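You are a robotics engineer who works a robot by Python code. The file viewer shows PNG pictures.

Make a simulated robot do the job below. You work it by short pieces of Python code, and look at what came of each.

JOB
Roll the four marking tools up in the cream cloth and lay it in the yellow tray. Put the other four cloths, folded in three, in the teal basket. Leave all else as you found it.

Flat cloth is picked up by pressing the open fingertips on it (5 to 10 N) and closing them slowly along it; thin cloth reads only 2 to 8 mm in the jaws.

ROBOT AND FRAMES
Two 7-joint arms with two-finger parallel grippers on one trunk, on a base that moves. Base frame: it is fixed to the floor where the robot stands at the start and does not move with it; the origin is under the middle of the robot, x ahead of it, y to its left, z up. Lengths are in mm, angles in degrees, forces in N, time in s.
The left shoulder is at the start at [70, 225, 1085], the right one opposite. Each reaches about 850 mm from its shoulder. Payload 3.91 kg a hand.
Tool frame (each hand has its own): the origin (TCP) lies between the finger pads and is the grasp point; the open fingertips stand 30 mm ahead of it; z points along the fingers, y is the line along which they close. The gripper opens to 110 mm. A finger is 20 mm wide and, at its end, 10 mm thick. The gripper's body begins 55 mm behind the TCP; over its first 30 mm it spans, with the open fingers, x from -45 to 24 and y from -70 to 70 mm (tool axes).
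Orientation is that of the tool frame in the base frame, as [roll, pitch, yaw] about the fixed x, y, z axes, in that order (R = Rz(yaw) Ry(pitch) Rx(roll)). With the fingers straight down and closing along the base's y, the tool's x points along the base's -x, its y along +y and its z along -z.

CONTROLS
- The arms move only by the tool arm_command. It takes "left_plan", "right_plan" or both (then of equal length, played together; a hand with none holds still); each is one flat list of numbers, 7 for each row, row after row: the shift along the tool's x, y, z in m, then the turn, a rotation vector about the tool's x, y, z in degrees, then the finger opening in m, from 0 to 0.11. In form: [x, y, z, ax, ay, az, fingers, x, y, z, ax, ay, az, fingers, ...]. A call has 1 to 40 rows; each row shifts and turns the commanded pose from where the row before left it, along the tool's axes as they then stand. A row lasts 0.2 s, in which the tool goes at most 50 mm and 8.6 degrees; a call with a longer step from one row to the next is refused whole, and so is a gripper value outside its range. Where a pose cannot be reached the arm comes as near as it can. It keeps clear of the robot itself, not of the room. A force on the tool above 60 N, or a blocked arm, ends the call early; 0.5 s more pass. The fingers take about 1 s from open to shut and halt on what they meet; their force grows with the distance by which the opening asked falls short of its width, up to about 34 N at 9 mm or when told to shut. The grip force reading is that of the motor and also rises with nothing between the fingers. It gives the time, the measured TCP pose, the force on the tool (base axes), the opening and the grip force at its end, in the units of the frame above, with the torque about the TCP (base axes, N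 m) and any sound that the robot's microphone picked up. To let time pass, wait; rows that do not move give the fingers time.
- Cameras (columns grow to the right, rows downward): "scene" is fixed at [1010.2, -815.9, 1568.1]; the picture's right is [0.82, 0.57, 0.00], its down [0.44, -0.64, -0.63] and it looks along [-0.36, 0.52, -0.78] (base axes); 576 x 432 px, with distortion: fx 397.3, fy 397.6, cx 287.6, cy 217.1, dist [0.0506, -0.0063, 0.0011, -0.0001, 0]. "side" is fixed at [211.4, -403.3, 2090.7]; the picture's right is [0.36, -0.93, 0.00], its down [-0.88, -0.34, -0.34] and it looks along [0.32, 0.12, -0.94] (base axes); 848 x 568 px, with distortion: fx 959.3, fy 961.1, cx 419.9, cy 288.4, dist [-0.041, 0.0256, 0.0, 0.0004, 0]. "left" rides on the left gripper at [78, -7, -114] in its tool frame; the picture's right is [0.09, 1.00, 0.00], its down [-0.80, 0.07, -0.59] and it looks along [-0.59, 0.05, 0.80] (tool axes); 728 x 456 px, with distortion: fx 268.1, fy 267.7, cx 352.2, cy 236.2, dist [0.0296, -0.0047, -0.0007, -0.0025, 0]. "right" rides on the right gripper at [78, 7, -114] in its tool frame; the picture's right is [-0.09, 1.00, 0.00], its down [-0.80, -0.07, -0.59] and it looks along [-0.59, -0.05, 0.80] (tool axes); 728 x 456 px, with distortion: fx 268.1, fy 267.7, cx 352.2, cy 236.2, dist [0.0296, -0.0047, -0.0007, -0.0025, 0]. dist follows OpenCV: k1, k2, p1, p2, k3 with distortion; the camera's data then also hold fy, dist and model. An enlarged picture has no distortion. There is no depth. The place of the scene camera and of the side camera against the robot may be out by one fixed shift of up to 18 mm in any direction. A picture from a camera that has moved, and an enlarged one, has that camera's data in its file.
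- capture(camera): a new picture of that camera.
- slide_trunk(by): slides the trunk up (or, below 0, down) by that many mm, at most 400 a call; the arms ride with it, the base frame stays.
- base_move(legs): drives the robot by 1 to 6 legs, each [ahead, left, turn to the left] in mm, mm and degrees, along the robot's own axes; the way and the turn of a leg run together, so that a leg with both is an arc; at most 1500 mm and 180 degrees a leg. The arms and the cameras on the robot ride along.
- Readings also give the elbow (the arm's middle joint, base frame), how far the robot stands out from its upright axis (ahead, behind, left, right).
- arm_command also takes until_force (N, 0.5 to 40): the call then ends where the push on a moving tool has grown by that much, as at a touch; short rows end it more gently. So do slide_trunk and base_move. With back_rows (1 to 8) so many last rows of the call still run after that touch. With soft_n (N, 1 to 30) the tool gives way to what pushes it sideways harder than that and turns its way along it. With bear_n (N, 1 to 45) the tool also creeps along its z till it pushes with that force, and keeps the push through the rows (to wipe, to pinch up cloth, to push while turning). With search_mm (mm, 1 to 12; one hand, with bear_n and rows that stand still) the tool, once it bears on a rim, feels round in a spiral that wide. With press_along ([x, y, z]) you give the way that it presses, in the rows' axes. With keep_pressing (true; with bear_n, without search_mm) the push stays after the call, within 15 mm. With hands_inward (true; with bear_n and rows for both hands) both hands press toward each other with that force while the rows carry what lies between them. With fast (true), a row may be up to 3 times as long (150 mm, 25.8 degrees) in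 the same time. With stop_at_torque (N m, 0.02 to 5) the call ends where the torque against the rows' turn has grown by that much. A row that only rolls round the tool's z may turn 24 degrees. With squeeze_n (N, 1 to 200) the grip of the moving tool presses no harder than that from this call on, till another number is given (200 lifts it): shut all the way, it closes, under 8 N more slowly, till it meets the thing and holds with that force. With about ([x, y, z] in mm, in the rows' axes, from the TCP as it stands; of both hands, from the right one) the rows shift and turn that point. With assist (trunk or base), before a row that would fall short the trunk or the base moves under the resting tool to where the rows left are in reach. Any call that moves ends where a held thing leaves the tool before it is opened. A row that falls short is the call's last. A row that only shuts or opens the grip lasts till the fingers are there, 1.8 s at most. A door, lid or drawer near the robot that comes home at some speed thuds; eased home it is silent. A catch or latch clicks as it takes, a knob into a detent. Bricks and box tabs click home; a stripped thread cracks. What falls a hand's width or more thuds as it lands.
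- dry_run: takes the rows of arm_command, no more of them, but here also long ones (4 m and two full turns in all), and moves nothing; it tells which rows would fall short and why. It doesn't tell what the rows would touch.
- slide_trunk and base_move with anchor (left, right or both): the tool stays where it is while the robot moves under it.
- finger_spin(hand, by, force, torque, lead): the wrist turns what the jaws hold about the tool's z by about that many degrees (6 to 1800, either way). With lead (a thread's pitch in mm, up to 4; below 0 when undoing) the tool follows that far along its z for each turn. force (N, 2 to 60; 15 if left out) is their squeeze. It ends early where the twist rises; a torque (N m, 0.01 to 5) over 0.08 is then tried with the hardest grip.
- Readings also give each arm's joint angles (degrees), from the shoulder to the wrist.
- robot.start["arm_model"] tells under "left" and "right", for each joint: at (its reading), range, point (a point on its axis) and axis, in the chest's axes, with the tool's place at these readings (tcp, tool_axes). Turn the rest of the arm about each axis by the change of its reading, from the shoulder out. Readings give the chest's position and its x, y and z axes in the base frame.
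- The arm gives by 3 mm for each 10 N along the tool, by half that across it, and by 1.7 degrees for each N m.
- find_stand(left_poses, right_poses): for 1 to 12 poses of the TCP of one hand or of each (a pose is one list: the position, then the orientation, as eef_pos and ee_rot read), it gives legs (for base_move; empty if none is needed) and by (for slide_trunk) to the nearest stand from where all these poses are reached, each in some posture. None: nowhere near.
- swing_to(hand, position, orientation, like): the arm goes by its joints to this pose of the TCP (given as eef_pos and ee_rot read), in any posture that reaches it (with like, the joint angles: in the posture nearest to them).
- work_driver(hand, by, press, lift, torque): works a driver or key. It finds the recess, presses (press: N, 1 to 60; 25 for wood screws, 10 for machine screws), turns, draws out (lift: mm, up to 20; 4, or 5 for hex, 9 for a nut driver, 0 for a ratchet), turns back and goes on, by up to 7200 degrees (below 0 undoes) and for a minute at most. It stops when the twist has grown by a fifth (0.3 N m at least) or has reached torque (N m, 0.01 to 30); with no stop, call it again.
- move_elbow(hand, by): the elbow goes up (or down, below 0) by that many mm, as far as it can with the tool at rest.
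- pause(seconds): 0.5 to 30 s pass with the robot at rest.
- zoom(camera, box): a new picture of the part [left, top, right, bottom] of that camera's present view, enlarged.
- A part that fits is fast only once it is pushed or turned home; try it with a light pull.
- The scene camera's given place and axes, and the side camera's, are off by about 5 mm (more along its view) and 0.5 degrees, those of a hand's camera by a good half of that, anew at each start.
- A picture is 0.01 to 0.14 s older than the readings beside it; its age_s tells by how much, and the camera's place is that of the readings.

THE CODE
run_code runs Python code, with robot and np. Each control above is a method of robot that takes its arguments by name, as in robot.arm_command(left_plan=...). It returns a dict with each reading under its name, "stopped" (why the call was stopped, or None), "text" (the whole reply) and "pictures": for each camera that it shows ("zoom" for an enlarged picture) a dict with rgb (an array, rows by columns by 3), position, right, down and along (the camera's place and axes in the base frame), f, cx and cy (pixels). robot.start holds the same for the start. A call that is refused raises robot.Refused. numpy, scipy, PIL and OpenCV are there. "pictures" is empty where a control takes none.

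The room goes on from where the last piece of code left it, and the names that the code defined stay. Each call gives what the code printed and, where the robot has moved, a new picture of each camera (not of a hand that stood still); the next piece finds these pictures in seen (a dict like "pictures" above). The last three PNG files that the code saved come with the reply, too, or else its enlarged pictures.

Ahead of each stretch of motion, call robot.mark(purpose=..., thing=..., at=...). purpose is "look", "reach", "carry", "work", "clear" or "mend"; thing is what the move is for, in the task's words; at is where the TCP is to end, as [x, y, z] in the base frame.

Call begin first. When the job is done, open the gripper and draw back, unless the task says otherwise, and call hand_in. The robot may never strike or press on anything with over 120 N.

Request:
begin()

```text
The code runs in /workdir/runs/start0.
time: 0.0
left_eef_pos: [475.3, 84.1, 949.1]
left_ee_rot: [179.9, -0.1, -180.0]
left_wrist_force: [0.0, 0.0, 0.0]
left_ft_torque: [0.0, 0.0, 0.0]
left_finger_gap: 109.9
left_gripper_force: 0.0
left_joint angles: [125.7, 22.9, -112.2, 98.4, -78.2, 31.1, 162.3]
left_elbow: [305.0, 325.0, 1244.0]
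right_eef_pos: [364.9, -360.1, 960.0]
right_ee_rot: [-179.7, 0.0, -179.8]
right_wrist_force: [0.0, 0.0, 0.0]
right_ft_torque: [0.0, 0.0, 0.0]
right_finger_gap: 109.9
right_gripper_force: 0.0
right_joint angles: [1.5, 129.7, 6.2, 124.6, -70.4, 35.6, 132.5]
right_elbow: [85.0, -455.0, 1279.0]
trunk travel left (down, up): [-580.0, 360.0]
robot x, y, heading: [0.9, -0.1, -0.1]
stands out: [520.0, 260.0, 400.0, 540.0]
chest position: [3.7, -1.3, 1084.8]
chest axes: [[1.0, 0.0, -0.0035], [0.0, 1.0, 0.0012], [0.0035, -0.0012, 1.0]]
at 0 s; pictures: scene, right, left, side
```

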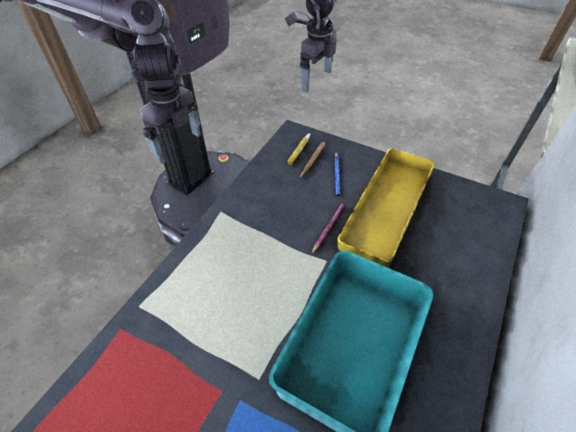

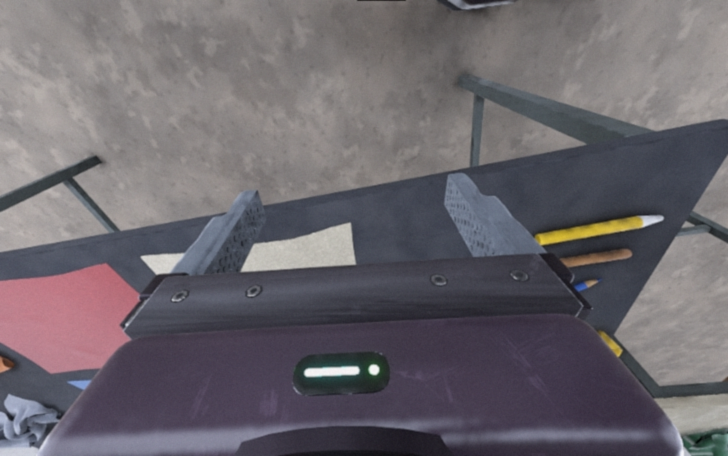

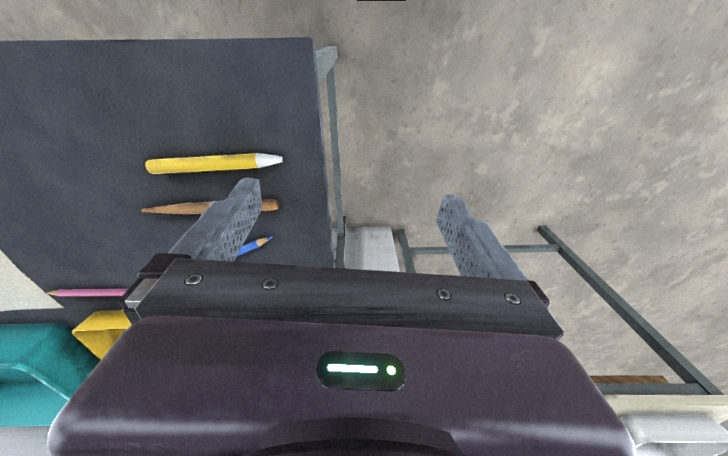

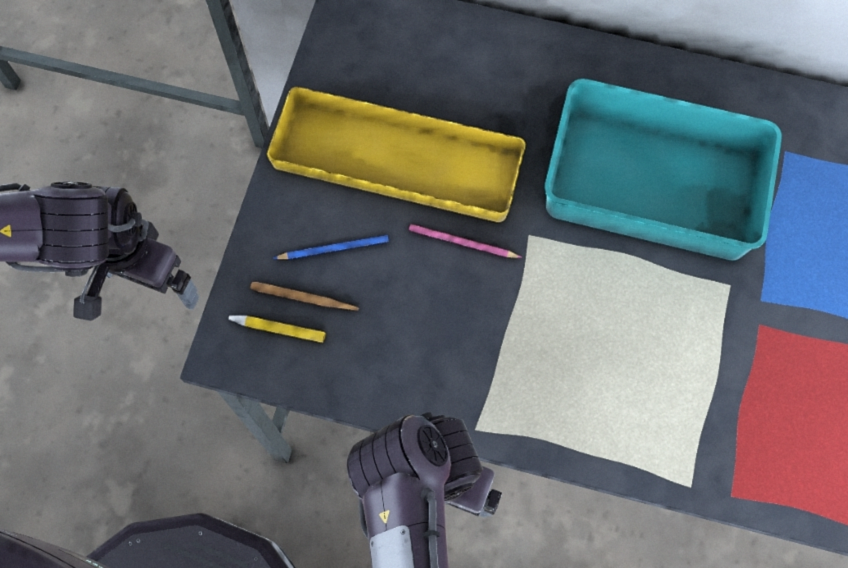

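```python
import numpy as np, cv2
from PIL import Image
st=robot.start
print(st.keys())
for k,v in st['pictures'].items():
    print(k,{a:(b if a!='rgb' else b.shape) for a,b in v.items()})
print(st['arm_model'])
print(st['text'])
```

```text
dict_keys(['stopped', 'text', 'time', 'left_eef_pos', 'left_ee_rot', 'left_wrist_force', 'left_ft_torque', 'left_finger_gap', 'left_gripper_force', 'left_joint angles', 'left_elbow', 'right_eef_pos', 'right_ee_rot', 'right_wrist_force', 'right_ft_torque', 'right_finger_gap', 'right_gripper_force', 'right_joint angles', 'right_elbow', 'trunk travel left (down, up)', 'robot x, y, heading', 'stands out', 'chest position', 'chest axes', 'pictures', 'arm_model'])
scene {'position': array([1010.2, -815.9, 1568.1]), 'right': array([0.8225, 0.5687, 0.    ]), 'down': array([ 0.4408, -0.6376, -0.6318]), 'along': array([-0.3593,  0.5196, -0.7752]), 'f': 397.3, 'cx': 287.6, 'cy': 217.1, 'fy': 397.6, 'dist': array([ 0.0506, -0.0063,  0.0011, -0.0001,  0.    ]), 'model': 'radial', 'age_s': 0.049, 'rgb': (432, 576, 3)}
right {'position': array([ 286.8, -352.9, 1073. ]), 'right': array([ 0.0865,  0.9962, -0.0045]), 'down': array([ 0.8009, -0.0668,  0.595 ]), 'along': array([ 0.5925, -0.0551, -0.8037]), 'f': 268.1, 'cx': 352.2, 'cy': 236.2, 'fy': 267.7, 'dist': array([ 0.0296, -0.0047, -0.0007, -0.0025,  0.    ]), 'model': 'radial', 'age_s': 0.032, 'rgb': (456, 728, 3)}
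left {'position': array([ 397.2,   77.4, 1062.5]), 'right': array([-0.0861,  0.9963,  0.001 ]), 'down': array([0.802 , 0.0688, 0.5935]), 'along': array([ 0.5912,  0.0519, -0.8049]), 'f': 268.1, 'cx': 352.2, 'cy': 236.2, 'fy': 267.7, 'dist': array([ 0.0296, -0.0047, -0.0007, -0.0025,  0.    ]), 'model': 'radial', 'age_s': 0.036, 'rgb': (456, 728, 3)}
side {'position': array([ 211.4, -403.3, 2090.7]), 'right': array([ 0.3627, -0.9319,  0.    ]), 'down': array([-0.877 , -0.3413, -0.3383]), 'along': array([ 0.3153,  0.1227, -0.941 ]), 'f': 959.3, 'cx': 419.9, 'cy': 288.4, 'fy': 961.1, 'dist': array([-0.041 ,  0.0256,  0.    ,  0.0004,  0.    ]), 'model': 'radial', 'age_s': 0.026, 'rgb': (568, 848, 3)}
{'left': {'at': [125.7, 22.93, -112.23, 98.37, -78.22, 31.08, 162.27], 'range': [[-66.0, 170.0], [-23.0, 147.0], [-147.0, 147.0], [2.0, 144.0], [-84.0, 84.0], [-115.0, 115.0], [-172.0, 172.0]], 'point': [[66.3, 156.3, 0.2], [66.3, 226.3, 0.2], [133.4, 261.4, 48.7], [300.4, 326.2, 160.2], [430.6, 74.9, 121.6], [467.8, 86.6, 57.6], [468.1, 86.5, 2.6]], 'axis': [[0.0, -1.0, 0.0012], [-0.5863, 0.0009, 0.8101], [-0.7461, -0.3902, -0.5396], [0.4234, 0.3475, -0.8367], [-0.813, -0.2619, -0.5201], [-0.3049, 0.9524, -0.0028], [-0.0051, 0.0013, 1.0]], 'slides': [False, False, False, False, False, False, False], 'tcp': [468.7, 86.3, -132.4], 'tool_axes': [[-1.0, -0.0004, -0.0051], [-0.0004, 1.0, -0.0013], [0.0051, -0.0013, -1.0]]}, 'right': {'at': [1.48, 129.66, 6.24, 124.64, -70.42, 35.57, 132.54], 'range': [[-66.0, 170.0], [-23.0, 147.0], [-147.0, 147.0], [2.0, 144.0], [-84.0, 84.0], [-115.0, 115.0], [-172.0, 172.0]], 'point': [[66.3, -153.7, 0.6], [66.3, -223.7, 0.7], [64.6, -293.0, 58.2], [80.5, -453.1, 194.6], [326.9, -324.1, 129.3], [356.9, -356.5, 68.7], [357.3, -356.9, 13.7]], 'axis':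 [[0.0, -1.0, 0.0012], [-0.9996, 0.0, -0.0293], [-0.0187, -0.7692, 0.6388], [-0.1311, 0.6353, 0.7611], [0.548, -0.5933, 0.5896], [0.7344, 0.6787, 0.0004], [0.0069, -0.0069, -1.0]], 'slides': [False, False, False, False, False, False, False], 'tcp': [358.2, -357.8, -121.2], 'tool_axes': [[-1.0, -0.0036, -0.0069], [-0.0035, 1.0, -0.0069], [0.0069, -0.0069, -1.0]]}}
time: 0.0
left_eef_pos: [475.3, 84.1, 949.1]
left_ee_rot: [179.9, -0.1, -180.0]
left_wrist_force: [0.0, 0.0, 0.0]
left_ft_torque: [0.0, 0.0, 0.0]
left_finger_gap: 109.9
left_gripper_force: 0.0
left_joint angles: [125.7, 22.9, -112.2, 98.4, -78.2, 31.1, 162.3]
left_elbow: [305.0, 325.0, 1244.0]
right_eef_pos: [364.9, -360.1, 960.0]
right_ee_rot: [-179.7, 0.0, -179.8]
right_wrist_force: [0.0, 0.0, 0.0]
right_ft_torque: [0.0, 0.0, 0.0]
right_finger_gap: 109.9
right_gripper_force: 0.0
right_joint angles: [1.5, 129.7, 6.2, 124.6, -70.4, 35.6, 132.5]
right_elbow: [85.0, -455.0, 1279.0]
trunk travel left (down, up): [-580.0, 360.0]
robot x, y, heading: [0.9, -0.1, -0.1]
stands out: [520.0, 260.0, 400.0, 540.0]
chest position: [3.7, -1.3, 1084.8]
chest axes: [[1.0, 0.0, -0.0035], [0.0, 1.0, 0.0012], [0.0035, -0.0012, 1.0]]
at 0 s; pictures: none, as the robot has not moved
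```

```python
from scipy.spatial.transform import Rotation as Rot
def K(p): return np.array([[p['f'],0,p['cx']],[0,p.get('fy',p['f']),p['cy']],[0,0,1.]])
def ray(p,uv):
    d=p.get('dist',None)
    uv=np.array(uv,float).reshape(-1,1,2)
    n=cv2.undistortPoints(uv,K(p),np.array(d,float) if d is not None else None).reshape(-1,2)
    r=n[:,:1]*np.array(p['right'])+n[:,1:]*np.array(p['down'])+np.array(p['along'])
    return r/np.linalg.norm(r,axis=1,keepdims=True)
def onz(p,uv,z):
    r=ray(p,uv); o=np.array(p['position'],float)
    t=(z-o[2])/r[:,2]
    return o+r*t[:,None]
def proj(p,X):
    X=np.array(X,float).reshape(-1,3)-np.array(p['position'])
    c=np.stack([X@np.array(p['right']),X@np.array(p['down']),X@np.array(p['along'])],1)
    d=p.get('dist',None)
    uv,_=cv2.projectPoints(c,np.zeros(3),np.zeros(3),K(p),np.array(d,float) if d is not None else None)
    return uv.reshape(-1,2)
def tri(pl):
    A=np.zeros((3,3));b=np.zeros(3);rs=[]
    for p,uv in pl:
        r=ray(p,uv)[0];o=np.array(p['position'],float);M=np.eye(3)-np.outer(r,r);A+=M;b+=M@o;rs.append((o,M))
    X=np.linalg.solve(A,b)
    return X,[round(float(np.linalg.norm(M@(X-o))),1) for o,M in rs]
np.set_printoptions(precision=1,suppress=True,linewidth=150)
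P0=st['pictures']
def save(p,name,s=1):
    im=Image.fromarray(np.array(p['rgb']).astype(np.uint8))
    if s!=1: im=im.resize((int(im.width*s),int(im.height*s)),Image.LANCZOS)
    im.save(name)
z1=robot.zoom(camera='side',box=[200,200,540,400])
print(z1['text']); print({a:(b if a!='rgb' else b.shape) for a,b in z1['pictures']['zoom'].items()})
z2=robot.zoom(camera='scene',box=[260,110,460,270])
save(P0['right'],'a.png',2)
save(z1['pictures']['zoom'],'b.png');save(z2['pictures']['zoom'],'c.png')
```

```text
2.49 times; it has an f, cx and cy of its own
{'position': array([ 211.4, -403.3, 2090.7]), 'right': array([ 0.4, -0.9,  0. ]), 'down': array([-0.9, -0.3, -0.3]), 'along': array([ 0.3,  0.1, -0.9]), 'f': 2387.7, 'cx': 548.8, 'cy': 256.8, 'age_s': 0.026, 'rgb': (572, 848, 3)}
at 0 s; pictures: a.png, b.png, c.png
```

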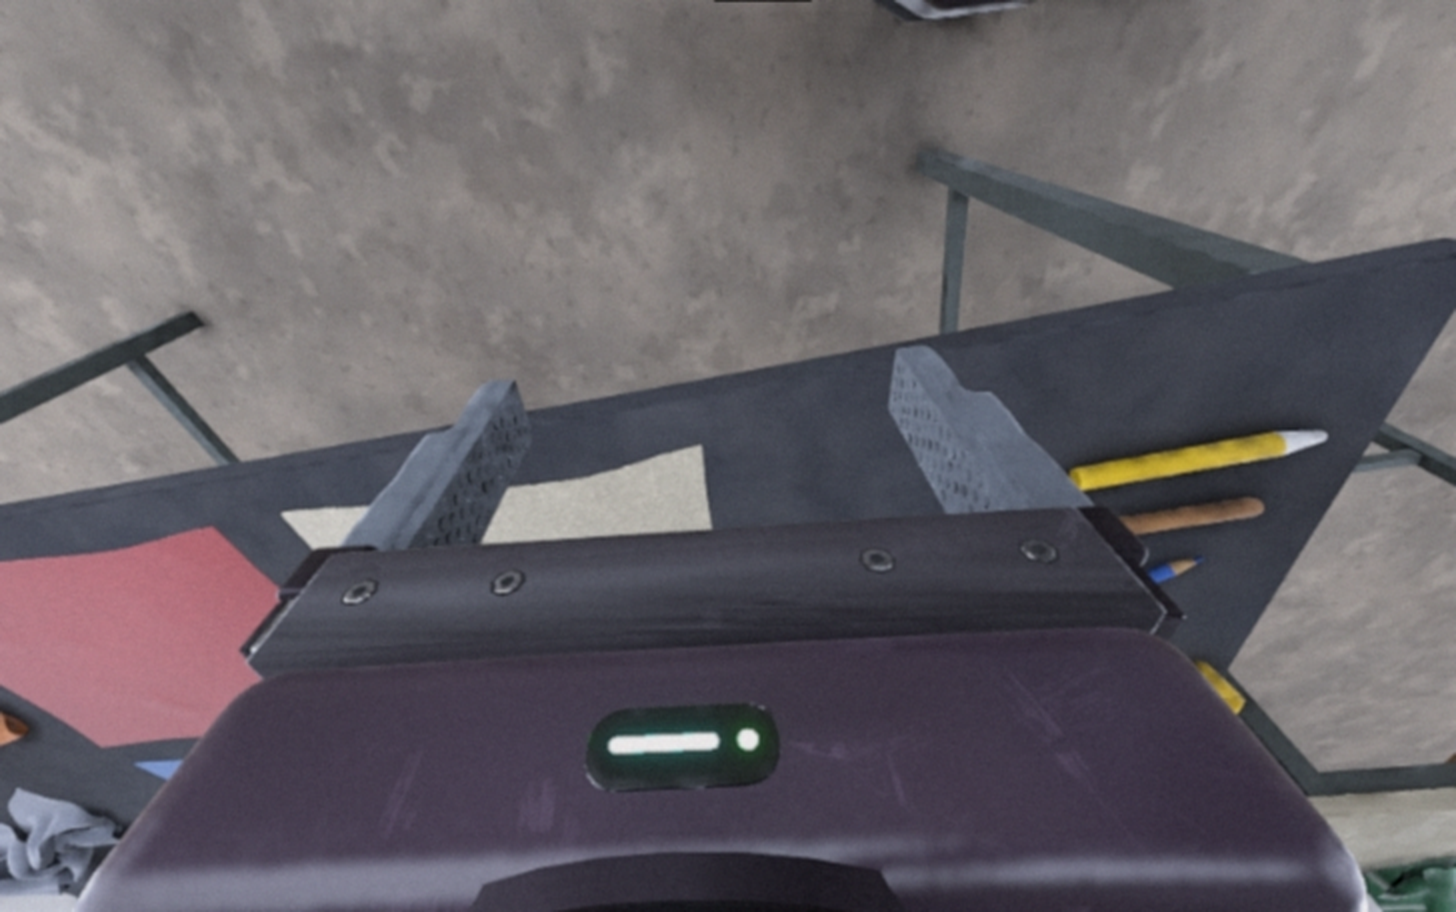

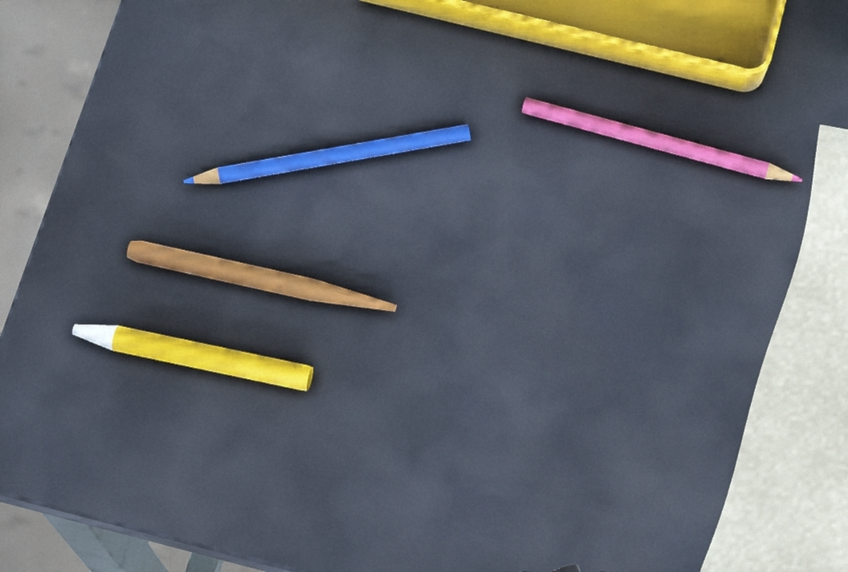

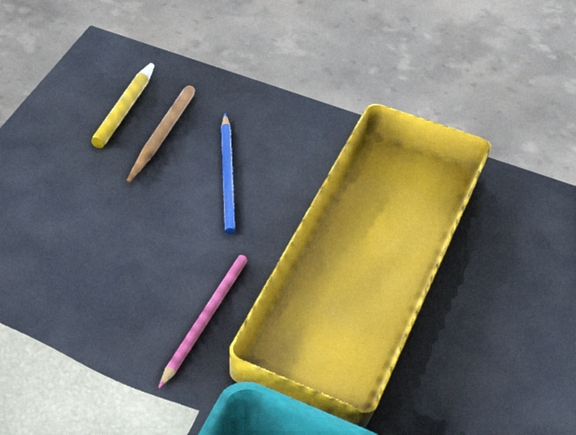

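```python
Z1=z1['pictures']['zoom'];Z2=z2['pictures']['zoom']
S=P0['scene'];D=P0['side'];R=P0['right'];L=P0['left']
print('table corner',tri([(D,(181,378)),(S,(287,120))]),tri([(L,(313,38)),(R,(725,120))]))
print('yel tip',tri([(Z1,(73,331)),(Z2,(152,64))]),tri([(L,(283,159)),(R,(663,218))]))
print('blue tip',tri([(Z1,(183,182)),(Z2,(225,113))]),tri([(L,(273,236)),(R,(600,280))]))
print('brown tip',tri([(Z1,(397,309)),(Z2,(128,181))]),tri([(L,(141,210)),(Z1,(397,309))]))
print('pink tip',tri([(Z1,(802,180)),(Z2,(160,388))]))
print('cream c1',tri([(D,(476,430)),(S,(221,211))]),tri([(R,(351,223)),(S,(221,211))]))
print('cream c2',tri([(D,(691,487)),(S,(139,306))]))
print('cream c3',tri([(D,(730,285)),(S,(259,379))]))
print('cream c4',tri([(D,(528,236)),(S,(327,261))]))
print('red c1',tri([(D,(732,496)),(S,(122,330))]))
print('red c2',tri([(D,(759,325)),(S,(222,393))]))
print('blue c1',tri([(D,(761,301)),(S,(240,401))]))
z3=robot.zoom(camera='right',box=[0,300,160,456])
z4=robot.zoom(camera='side',box=[250,60,560,260])
z5=robot.zoom(camera='side',box=[520,60,848,300])
save(z3['pictures']['zoom'],'a.png');save(z4['pictures']['zoom'],'b.png');save(z5['pictures']['zoom'],'c.png')
```

```text
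table corner (array([408.8,  40.4, 772.7]), [6.3, 6.3]) (array([400.7,  42.9, 754.7]), [1.4, 1.4])
yel tip (array([512.3,  11. , 784.5]), [6.7, 6.7]) (array([505.1,  14.3, 784.9]), [1.2, 1.2])
blue tip (array([619.9, -10. , 781.9]), [6.1, 6.1]) (array([614.4,  -7.5, 780.3]), [1.1, 1.1])
brown tip (array([ 591.9, -157.9,  784.6]), [6.4, 6.4]) (array([ 589.5, -161.7,  777.2]), [0.1, 0.1])
pink tip (array([ 753.2, -349.8,  781.1]), [5.7, 5.7])
cream c1 (array([ 488.9, -374.5,  780.1]), [6.2, 6.2]) (array([ 487. , -369.7,  774.6]), [3.9, 3.9])
cream c2 (array([ 519.6, -675. ,  779. ]), [4.4, 4.4])
cream c3 (array([ 823.5, -649.1,  776.5]), [4.3, 4.3])
cream c4 (array([ 791.9, -347. ,  775.2]), [6.1, 6.1])
red c1 (array([ 529.1, -731.1,  774.3]), [4.9, 4.9])
red c2 (array([ 780.7, -706.4,  771.3]), [3.2, 3.2])
blue c1 (array([ 817.4, -699. ,  772.6]), [4.0, 4.0])
at 0 s; pictures: a.png, b.png, c.png
```

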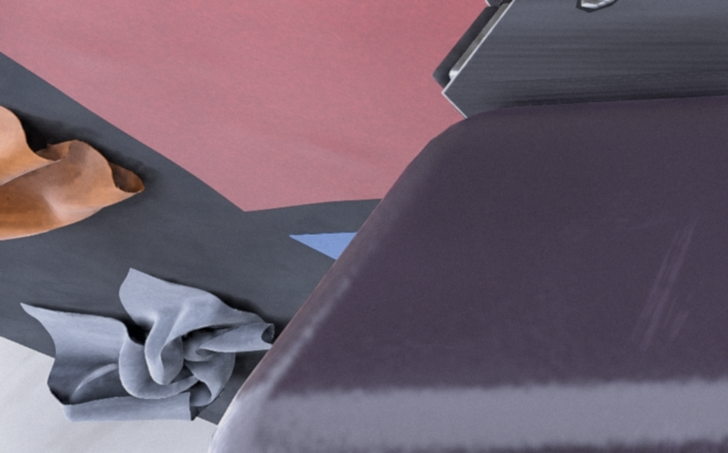

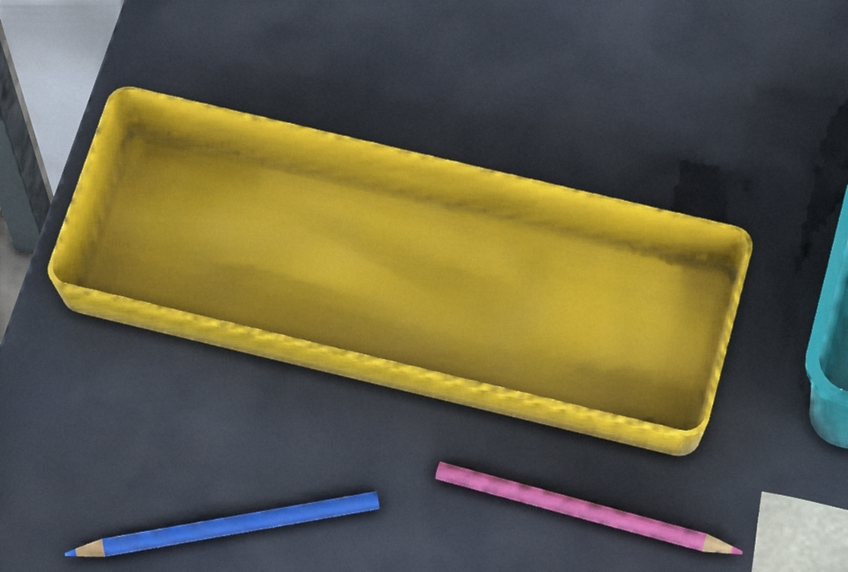

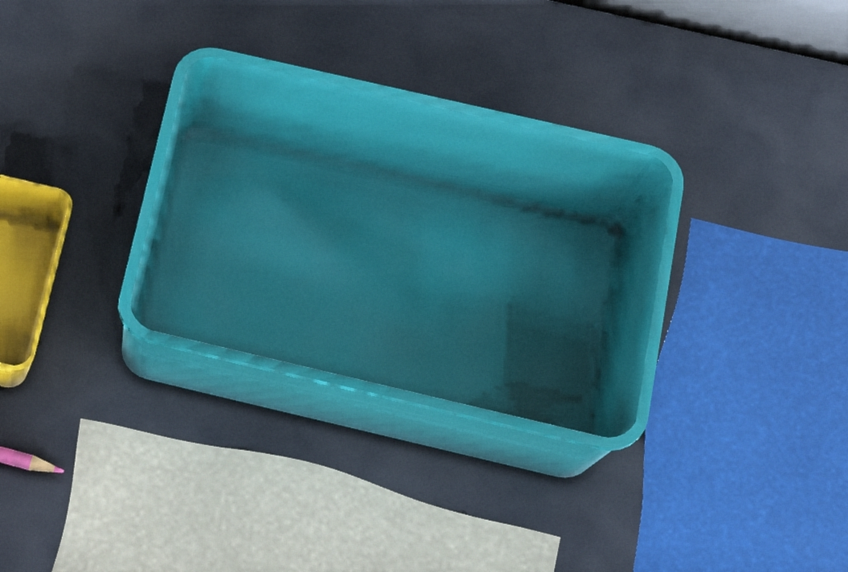

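```python
def ortho(p,x0,x1,y0,y1,z,s=1.0,grid=50):
    # image up=+x, right=-y
    H=int((x1-x0)*s);W=int((y1-y0)*s)
    xs=x1-(np.arange(H)+.5)/s; ys=y1-(np.arange(W)+.5)/s
    X,Y=np.meshgrid(xs,ys,indexing='ij')
    Pw=np.stack([X.ravel(),Y.ravel(),np.full(X.size,z)],1)-np.array(p['position'])
    c=np.stack([Pw@np.array(p['right']),Pw@np.array(p['down']),Pw@np.array(p['along'])],1)
    ok=c[:,2]>1
    x=c[:,0]/np.maximum(c[:,2],1);y=c[:,1]/np.maximum(c[:,2],1)
    r2=x*x+y*y; ok&=r2<3.2
    d=p.get('dist',None)
    if d is not None:
        k1,k2,p1,p2,k3=d; f=1+k1*r2+k2*r2**2+k3*r2**3
        x,y=x*f+2*p1*x*y+p2*(r2+2*x*x), y*f+p1*(r2+2*y*y)+2*p2*x*y
    u=x*p['f']+p['cx'];v=y*p.get('fy',p['f'])+p['cy'];u[~ok]=-10
    im=cv2.remap(np.array(p['rgb']).astype(np.uint8),u.reshape(H,W).astype(np.float32),v.reshape(H,W).astype(np.float32),cv2.INTER_CUBIC)
    if grid:
        ov=im.copy()
        for gx in range(int(np.ceil(x0/grid))*grid,int(x1)+1,grid):
            r=int((x1-gx)*s);cv2.line(ov,(0,r),(W,r),(255,255,255),1);cv2.putText(im,str(gx),(2,r-2),0,0.4,(0,255,0),1);cv2.putText(ov,str(gx),(2,r-2),0,0.4,(0,255,0),1)
        for gy in range(int(np.ceil(y0/grid))*grid,int(y1)+1,grid):
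            c_=int((y1-gy)*s);cv2.line(ov,(c_,0),(c_,H),(255,255,255),1);cv2.putText(im,str(gy),(c_+2,12),0,0.4,(0,255,0),1);cv2.putText(ov,str(gy),(c_+2,12),0,0.4,(0,255,0),1)
        im=cv2.addWeighted(im,.7,ov,.3,0)
    return im
def sv(im,n): Image.fromarray(im).save(n)
sv(ortho(D,300,1300,-1200,150,774,1.0),'a.png')
sv(ortho(S,300,1300,-1200,150,774,1.0),'b.png')
sv(ortho(z3['pictures']['zoom'],300,1400,-1900,-500,774,1.0,100),'c.png')
```

```text
at 0 s; pictures: a.png, b.png, c.png
```

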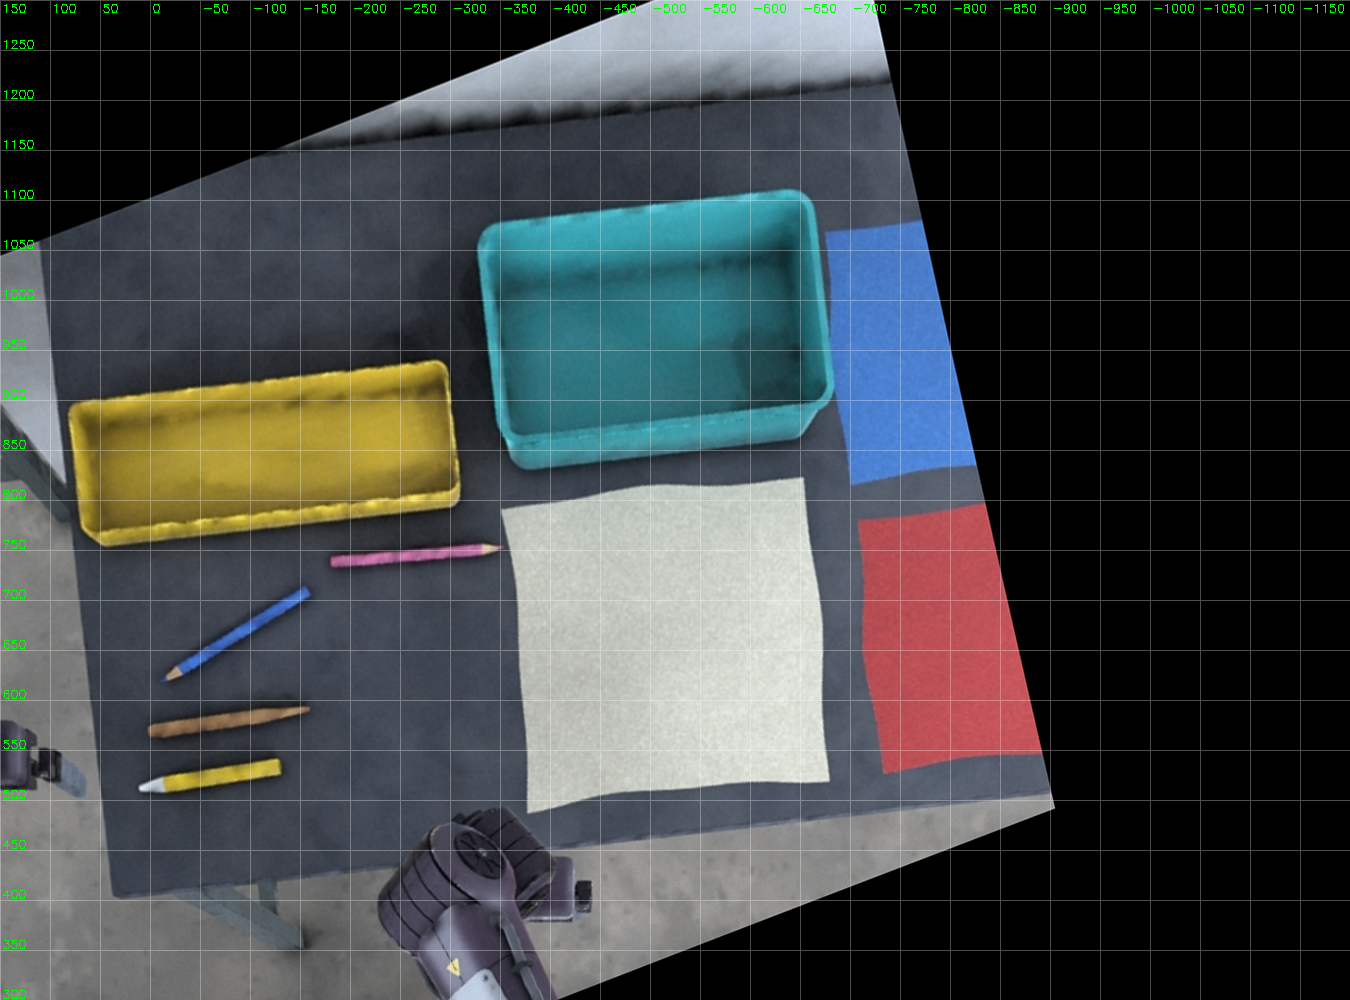

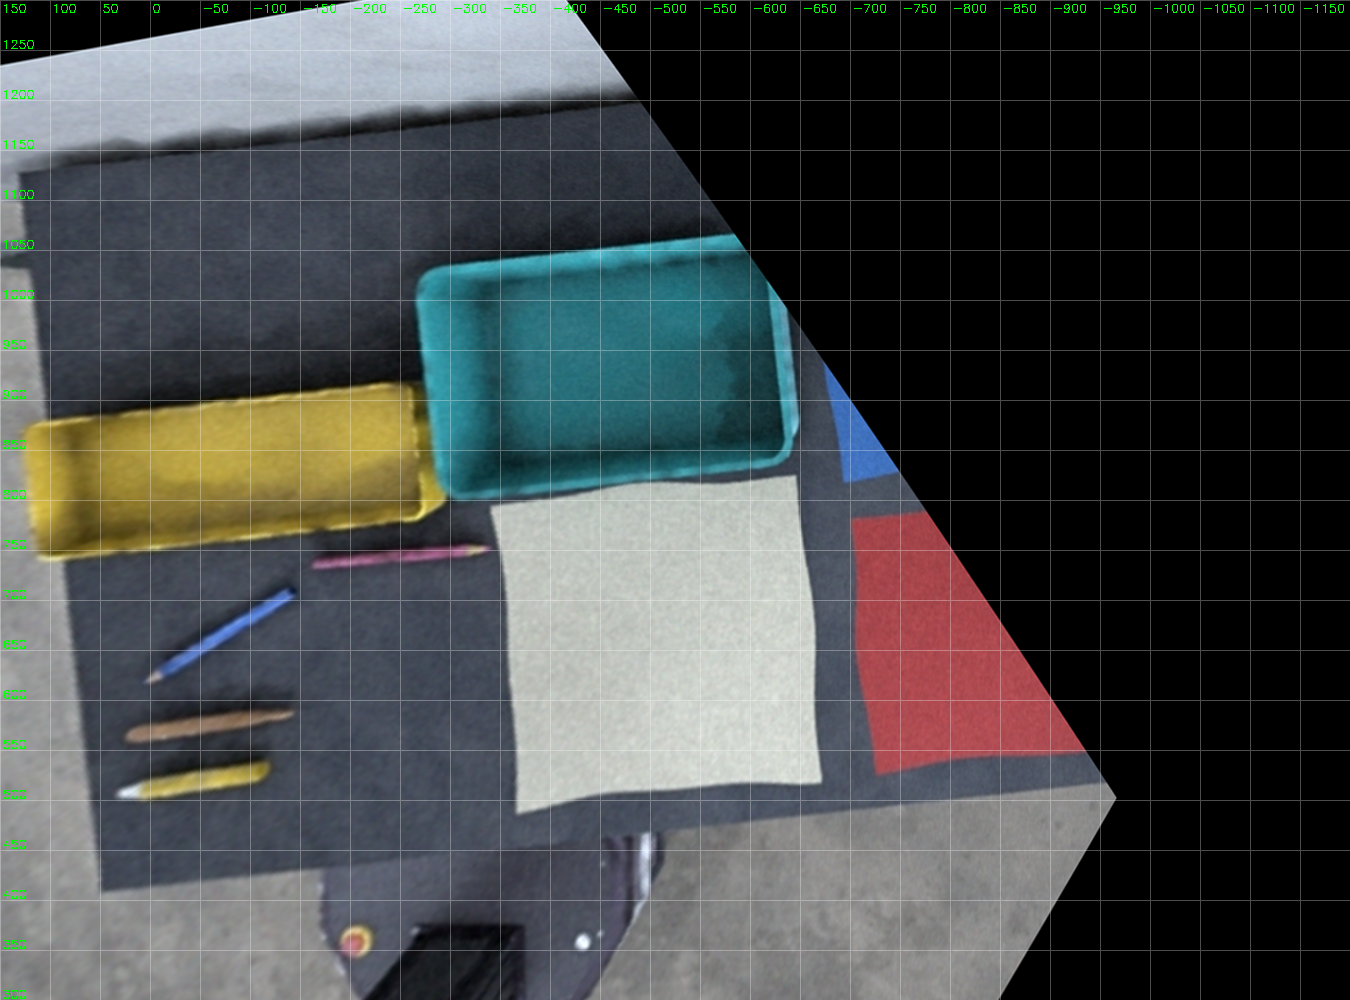

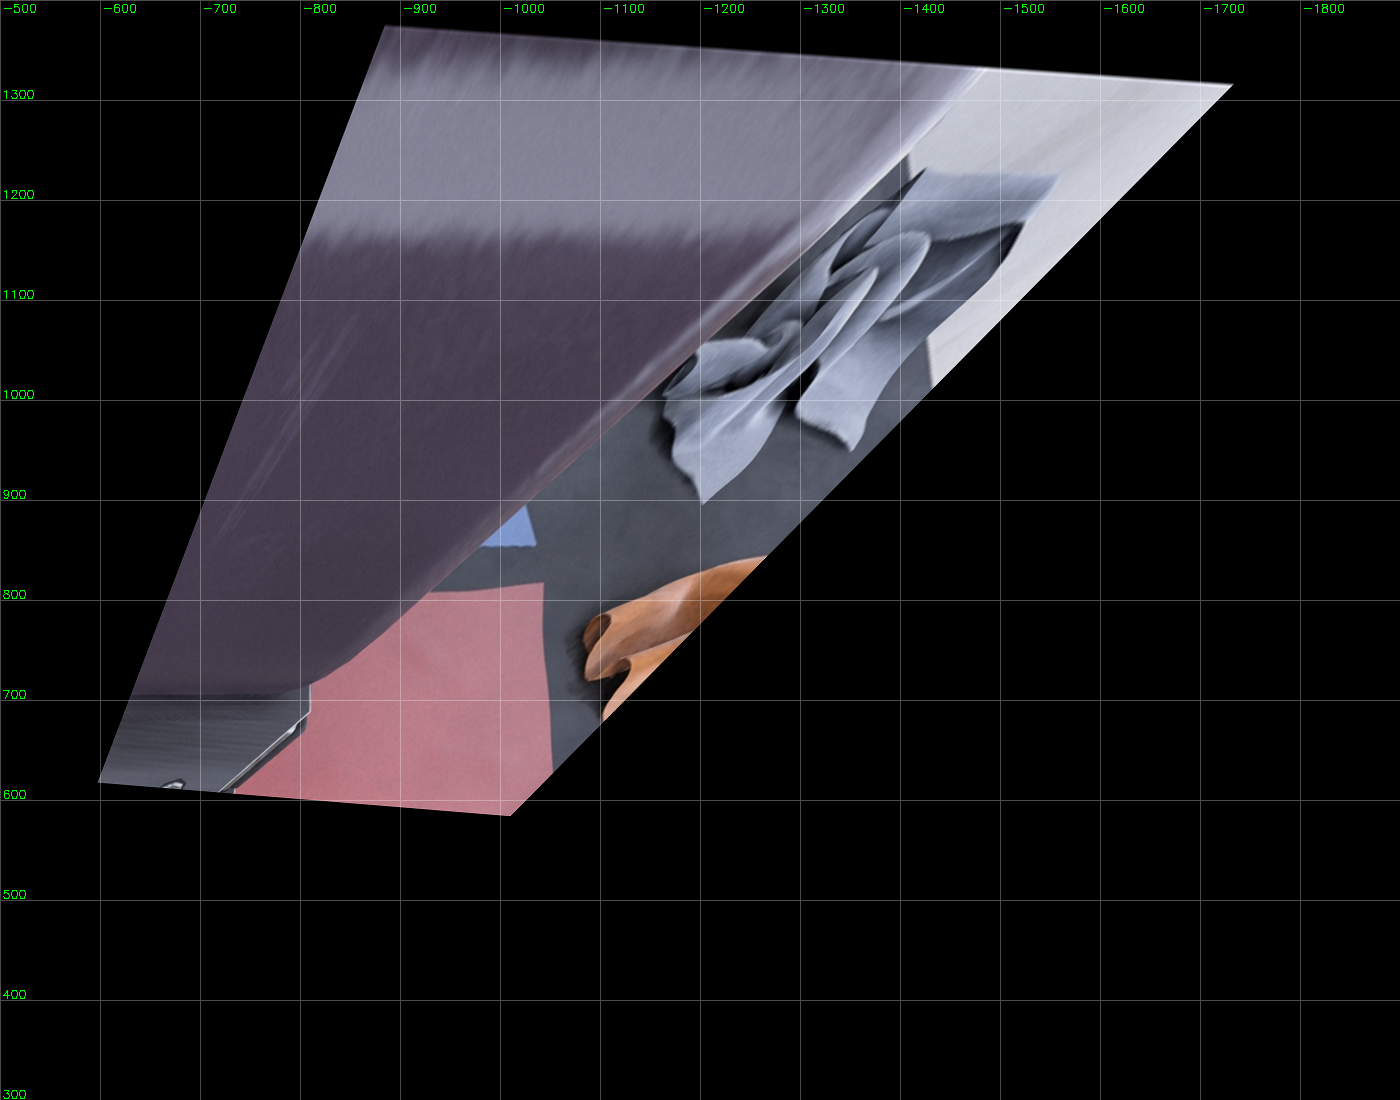

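```python
zs={}
zs['Lt']=robot.zoom(camera='left',box=[110,100,330,270])['pictures']['zoom']
zs['Rt']=robot.zoom(camera='right',box=[510,170,700,310])['pictures']['zoom']
save(zs['Lt'],'a.png');save(zs['Rt'],'b.png')
a=ortho(R,-300,1400,-1700,400,0,0.5,100); b=ortho(D,-300,1400,-1700,400,0,0.5,100)
sv(np.vstack([a[200:],b[200:]]),'c.png')
```

```text
at 0 s; pictures: a.png, b.png, c.png
```

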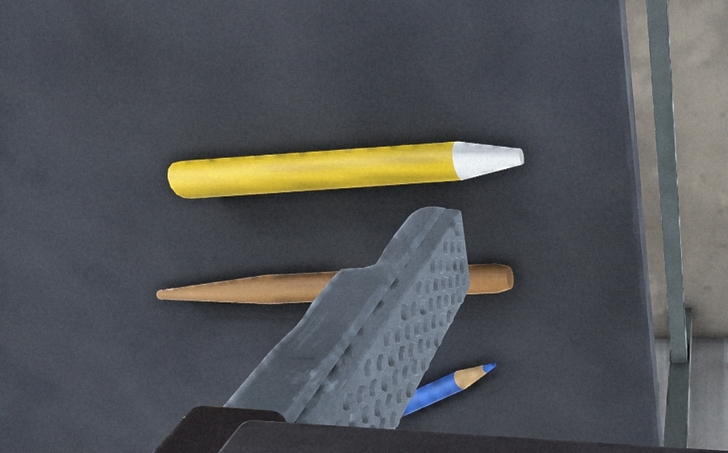

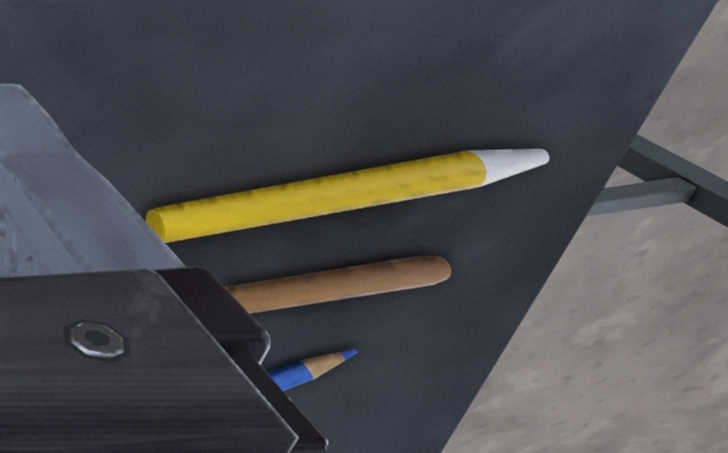

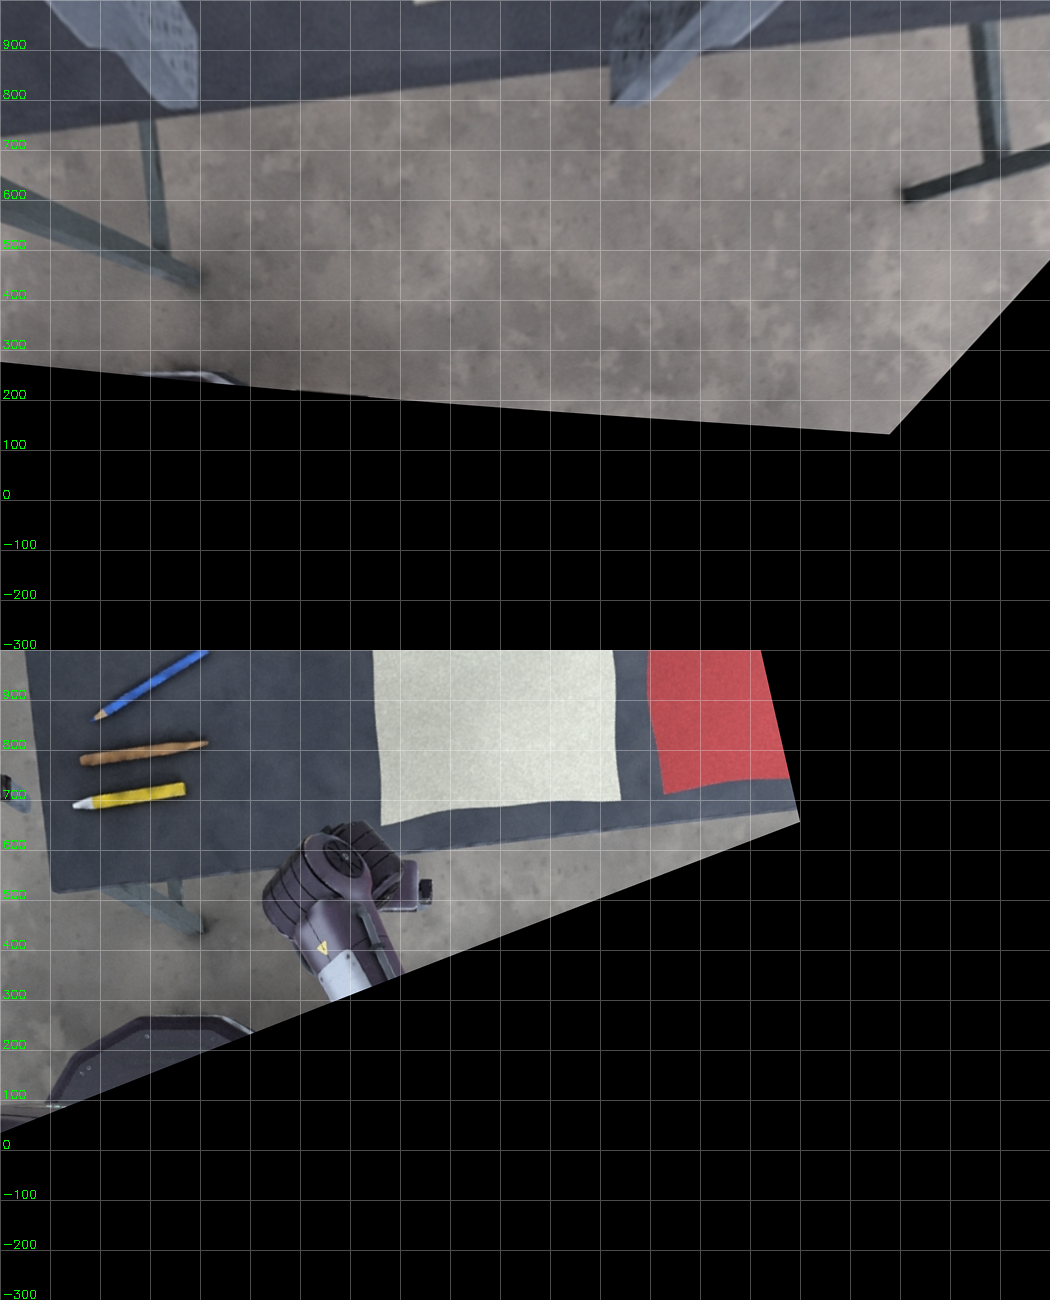

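```python
lib = r'''
import numpy as np, cv2
from scipy.spatial.transform import Rotation as Rot
from scipy.optimize import least_squares
PHI=6.35
O=np.array([403.,42.,0.]); TZ=775.
RT=Rot.from_euler('z',PHI,degrees=True).as_matrix()
def W(u,v,h=0): return O+RT@np.array([u,v,0.])+np.array([0,0,TZ+h])
def T(X):
    X=np.array(X,float); return (X-O-np.array([0,0,TZ]))@RT
RD=np.array([[-1.,0,0],[0,1,0],[0,0,-1]])
def ori(yaw,fu=0,fv=0):
    # yaw 0: camera toward robot; +90 camera at right; fingers lean toward +u by fu, +v by fv (deg)
    r=Rot.from_rotvec(np.radians([fv,-fu,0])).as_matrix()
    return RT@r@Rot.from_euler('z',yaw,degrees=True).as_matrix()@RD
def tip(u,v,h,Rm):
    # pose with fingertip centre at table coords
    return (W(u,v,h)-30*Rm[:,2],Rm)
def rpy(Rm): return Rot.from_matrix(Rm).as_euler('xyz',degrees=True)
def fromrpy(e): return Rot.from_euler('xyz',e,degrees=True).as_matrix()
def pl(p): return [float(x) for x in list(p[0])+list(rpy(p[1]))]
'''
open('/workdir/runs/start0/lib0.py','w').write(lib); exec(lib)
AM=st['arm_model']
def fk(hand,q,allpts=False):
    m=AM[hand];Rm=np.eye(3);t=np.zeros(3);pts=[];axs=[]
    for i in range(7):
        a=np.array(m['axis'][i],float);a/=np.linalg.norm(a);p=np.array(m['point'][i],float)
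        pts.append(Rm@p+t);axs.append(Rm@a)
        r=Rot.from_rotvec(a*np.radians(q[i]-m['at'][i])).as_matrix()
        t=Rm@(p-r@p)+t;Rm=Rm@r
    P=Rm@np.array(m['tcp'])+t;A=Rm@np.array(m['tool_axes']).T
    return (P,A,np.array(pts),np.array(axs)) if allpts else (P,A)
def ik(hand,P,A,q0,it=80):
    q=np.array(q0,float);rg=np.array(AM[hand]['range']);mid=rg.mean(1);half=(rg[:,1]-rg[:,0])/2
    for k in range(it):
        p,a,pts,axs=fk(hand,q,True)
        e=np.r_[(P-p)/300,Rot.from_matrix(A@a.T).as_rotvec()]
        if np.linalg.norm(e)<1e-3 and k>5:break
        J=np.vstack([np.cross(axs,p-pts).T/300,axs.T])
        w=np.clip(1-((q-mid)/half)**8,0.02,1)
        Jw=J*w
        n=np.linalg.norm(e); e2=e*min(1,0.3/n) if n>0 else e
        dq=w*(Jw.T@np.linalg.solve(Jw@Jw.T+1e-3*np.eye(6),e2))
        g=-((q-mid)/half)**5*0.08
        dq+=(np.eye(7)-np.linalg.pinv(J)@J)@g*(1 if k<it-15 else 0)
        q=np.clip(q+np.degrees(dq),rg[:,0]+1,rg[:,1]-1)
    p,a,pts,axs=fk(hand,q,True)
    return q,np.linalg.norm(P-p),np.degrees(Rot.from_matrix(A@a.T).magnitude()),pts
def chestframe(su,sv_,cz=1085,hd=0):
    c=W(su,sv_,0);c[2]=cz
    return c,RT@Rot.from_euler('z',hd,degrees=True).as_matrix()
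def reach(hand,pose,stand,q0=None):
    c,Rc=chestframe(*stand)
    q,ep,er,pts=ik(hand,Rc.T@(pose[0]-c),Rc.T@pose[1],q0 if q0 is not None else AM[hand]['at'])
    return q,ep,er,T(pts[3]@Rc.T+c)
for h in('left','right'):
    q=[0,0,0,0,0,0,0];p,a,pts,axs=fk(h,q,True);print(h,p,a,pts,axs,sep='\n')

# bundle adjustment
Lt,Rt=zs['Lt'],zs['Rt']
obs=[ # name, list of (cam, pic, uv), known z or None
 ('yt',[('side',Z1,(73,331)),('scene',Z2,(152,65)),('left',Lt,(523,156)),('right',Rt,(548,156))],None),
 ('bt',[('side',Z1,(183,182)),('scene',Z2,(225.5,113)),('left',Lt,(495,364)),('right',Rt,(357,351))],None),
 ('brt',[('side',Z1,(397,309)),('scene',Z2,(128.5,181)),('left',Lt,(157,295))],None),
 ('ye',[('side',Z1,(310,378)),('scene',Z2,(98,143)),('right',Rt,(155,224))],None),
 ('pt',[('side',Z1,(802,180)),('scene',Z2,(160,388)),('left',L,(46,293))],None),
 ('c1',[('side',D,(476,430)),('scene',S,(221,211)),('right',R,(351,223))],0),
 ('c2',[('side',D,(691,487)),('scene',S,(139,306)),('right',R,(140,256))],0),
 ('c3',[('side',D,(730,285)),('scene',S,(259,379))],0),
 ('c4',[('side',D,(528,236)),('scene',S,(327,261))],0),
 ('r1',[('side',D,(732,496)),('scene',S,(122,330)),('right',R,(106,264))],0),
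 ('r2',[('side',D,(759,325)),('scene',S,(222,393))],0),
 ('b1',[('side',D,(761,301)),('scene',S,(240,401))],0)]
cams=['side','scene','left','right']
def corr(p,c):
    q=dict(p);r=Rot.from_rotvec(np.radians(c[3:])).as_matrix()
    q['position']=np.array(p['position'])+c[:3]
    for k in('right','down','along'):q[k]=r@np.array(p[k])
    return q
X0=np.array([tri([(p,uv) for c,p,uv in o[1]])[0] for o in obs])
def res(x):
    cs=x[:24].reshape(4,6);sh=x[24:27];tz=x[27];X=x[28:].reshape(-1,3);r=[]
    for i,c in enumerate(cams):
        if i<2:r+=list((cs[i,:3]-sh)/3.5)+list(cs[i,3:]/.35)
        else:r+=list(cs[i,:3]/1.8)+list(cs[i,3:]/.2)
    r+=list(sh/9)
    for o,Xi in zip(obs,X):
        for c,p,uv in o[1]: r+=list((proj(corr(p,cs[cams.index(c)]),Xi)[0]-uv)/1.0)
        if o[2] is not None:r.append((Xi[2]-tz-1)/.5)
    return np.array(r)
s=least_squares(res,np.r_[np.zeros(27),775,X0.ravel()])
np.set_printoptions(precision=2)
print(s.x[:24].reshape(4,6),s.x[24:28],s.cost)
for o,Xi in zip(obs,s.x[28:].reshape(-1,3)):print(o[0],Xi,T(Xi))
CC={c:s.x[:24].reshape(4,6)[i] for i,c in enumerate(cams)}
np.set_printoptions(precision=1)
```

```text
left
[  69.3  225.2 -849.8]
[[-1.  0.  0.]
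 [ 0.  1. -0.]
 [-0. -0. -1.]]
[[  66.3  156.3    0.2]
 [  66.4  226.3    0.1]
 [  66.7  226.2  -89.9]
 [  87.5  226.  -299.8]
 [  68.5  225.5 -584.8]
 [  68.7  225.5 -659.8]
 [  68.9  225.4 -714.8]]
[[ 0. -1.  0.]
 [ 1. -0.  0.]
 [-0.  0.  1.]
 [-0. -1.  0.]
 [ 1.  0.  0.]
 [-0. -1.  0.]
 [-0.  0.  1.]]
right
[  69.3 -224.6 -849.2]
[[-1.  0.  0.]
 [ 0.  1. -0.]
 [-0. -0. -1.]]
[[  66.3 -153.7    0.6]
 [  66.3 -223.7    0.7]
 [  66.6 -223.8  -89.4]
 [  87.3 -224.  -299.3]
 [  68.3 -224.3 -584.3]
 [  68.7 -224.4 -659.3]
 [  68.8 -224.4 -714.3]]
[[ 0. -1.  0.]
 [-1.  0. -0.]
 [ 0. -0. -1.]
 [-0. -1.  0.]
 [-1.  0. -0.]
 [-0. -1.  0.]
 [ 0. -0. -1.]]
[[-7.75  4.46  2.14  0.05 -0.18 -0.03]
 [-8.72  1.89 -1.82 -0.17  0.07  0.19]
 [-1.39 -0.08  1.2  -0.11 -0.02 -0.01]
 [ 1.7  -0.04 -1.21  0.03 -0.07 -0.09]] [ -7.66   2.95   0.15 778.22] 9.860666928892197
yt [505.1   12.13 785.32] [ 98.17 -40.98  10.32]
bt [612.89  -9.05 782.29] [202.95 -73.95   7.29]
brt [ 584.84 -156.84  784.88] [ 158.73 -217.73    9.88]
ye [ 528.22 -126.42  783.21] [ 105.82 -181.23    8.21]
pt [ 746.5  -348.65  782.69] [ 298.18 -426.24    7.69]
c1 [ 482.73 -373.37  779.26] [  33.3  -421.64    4.26]
c2 [ 514.08 -674.24  779.31] [  31.18 -724.13    4.31]
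c3 [ 817.35 -647.57  779.26] [ 335.54 -731.17    4.26]
c4 [ 784.47 -346.32  779.18] [ 336.18 -428.13    4.18]
r1 [ 523.86 -729.73  779.22] [  34.77 -780.36    4.22]
r2 [ 774.21 -704.31  779.12] [ 286.39 -782.78    4.12]
b1 [ 810.8  -697.1   779.17] [ 323.55 -779.67    4.17]
at 0 s; pictures: none, as the robot has not moved
```

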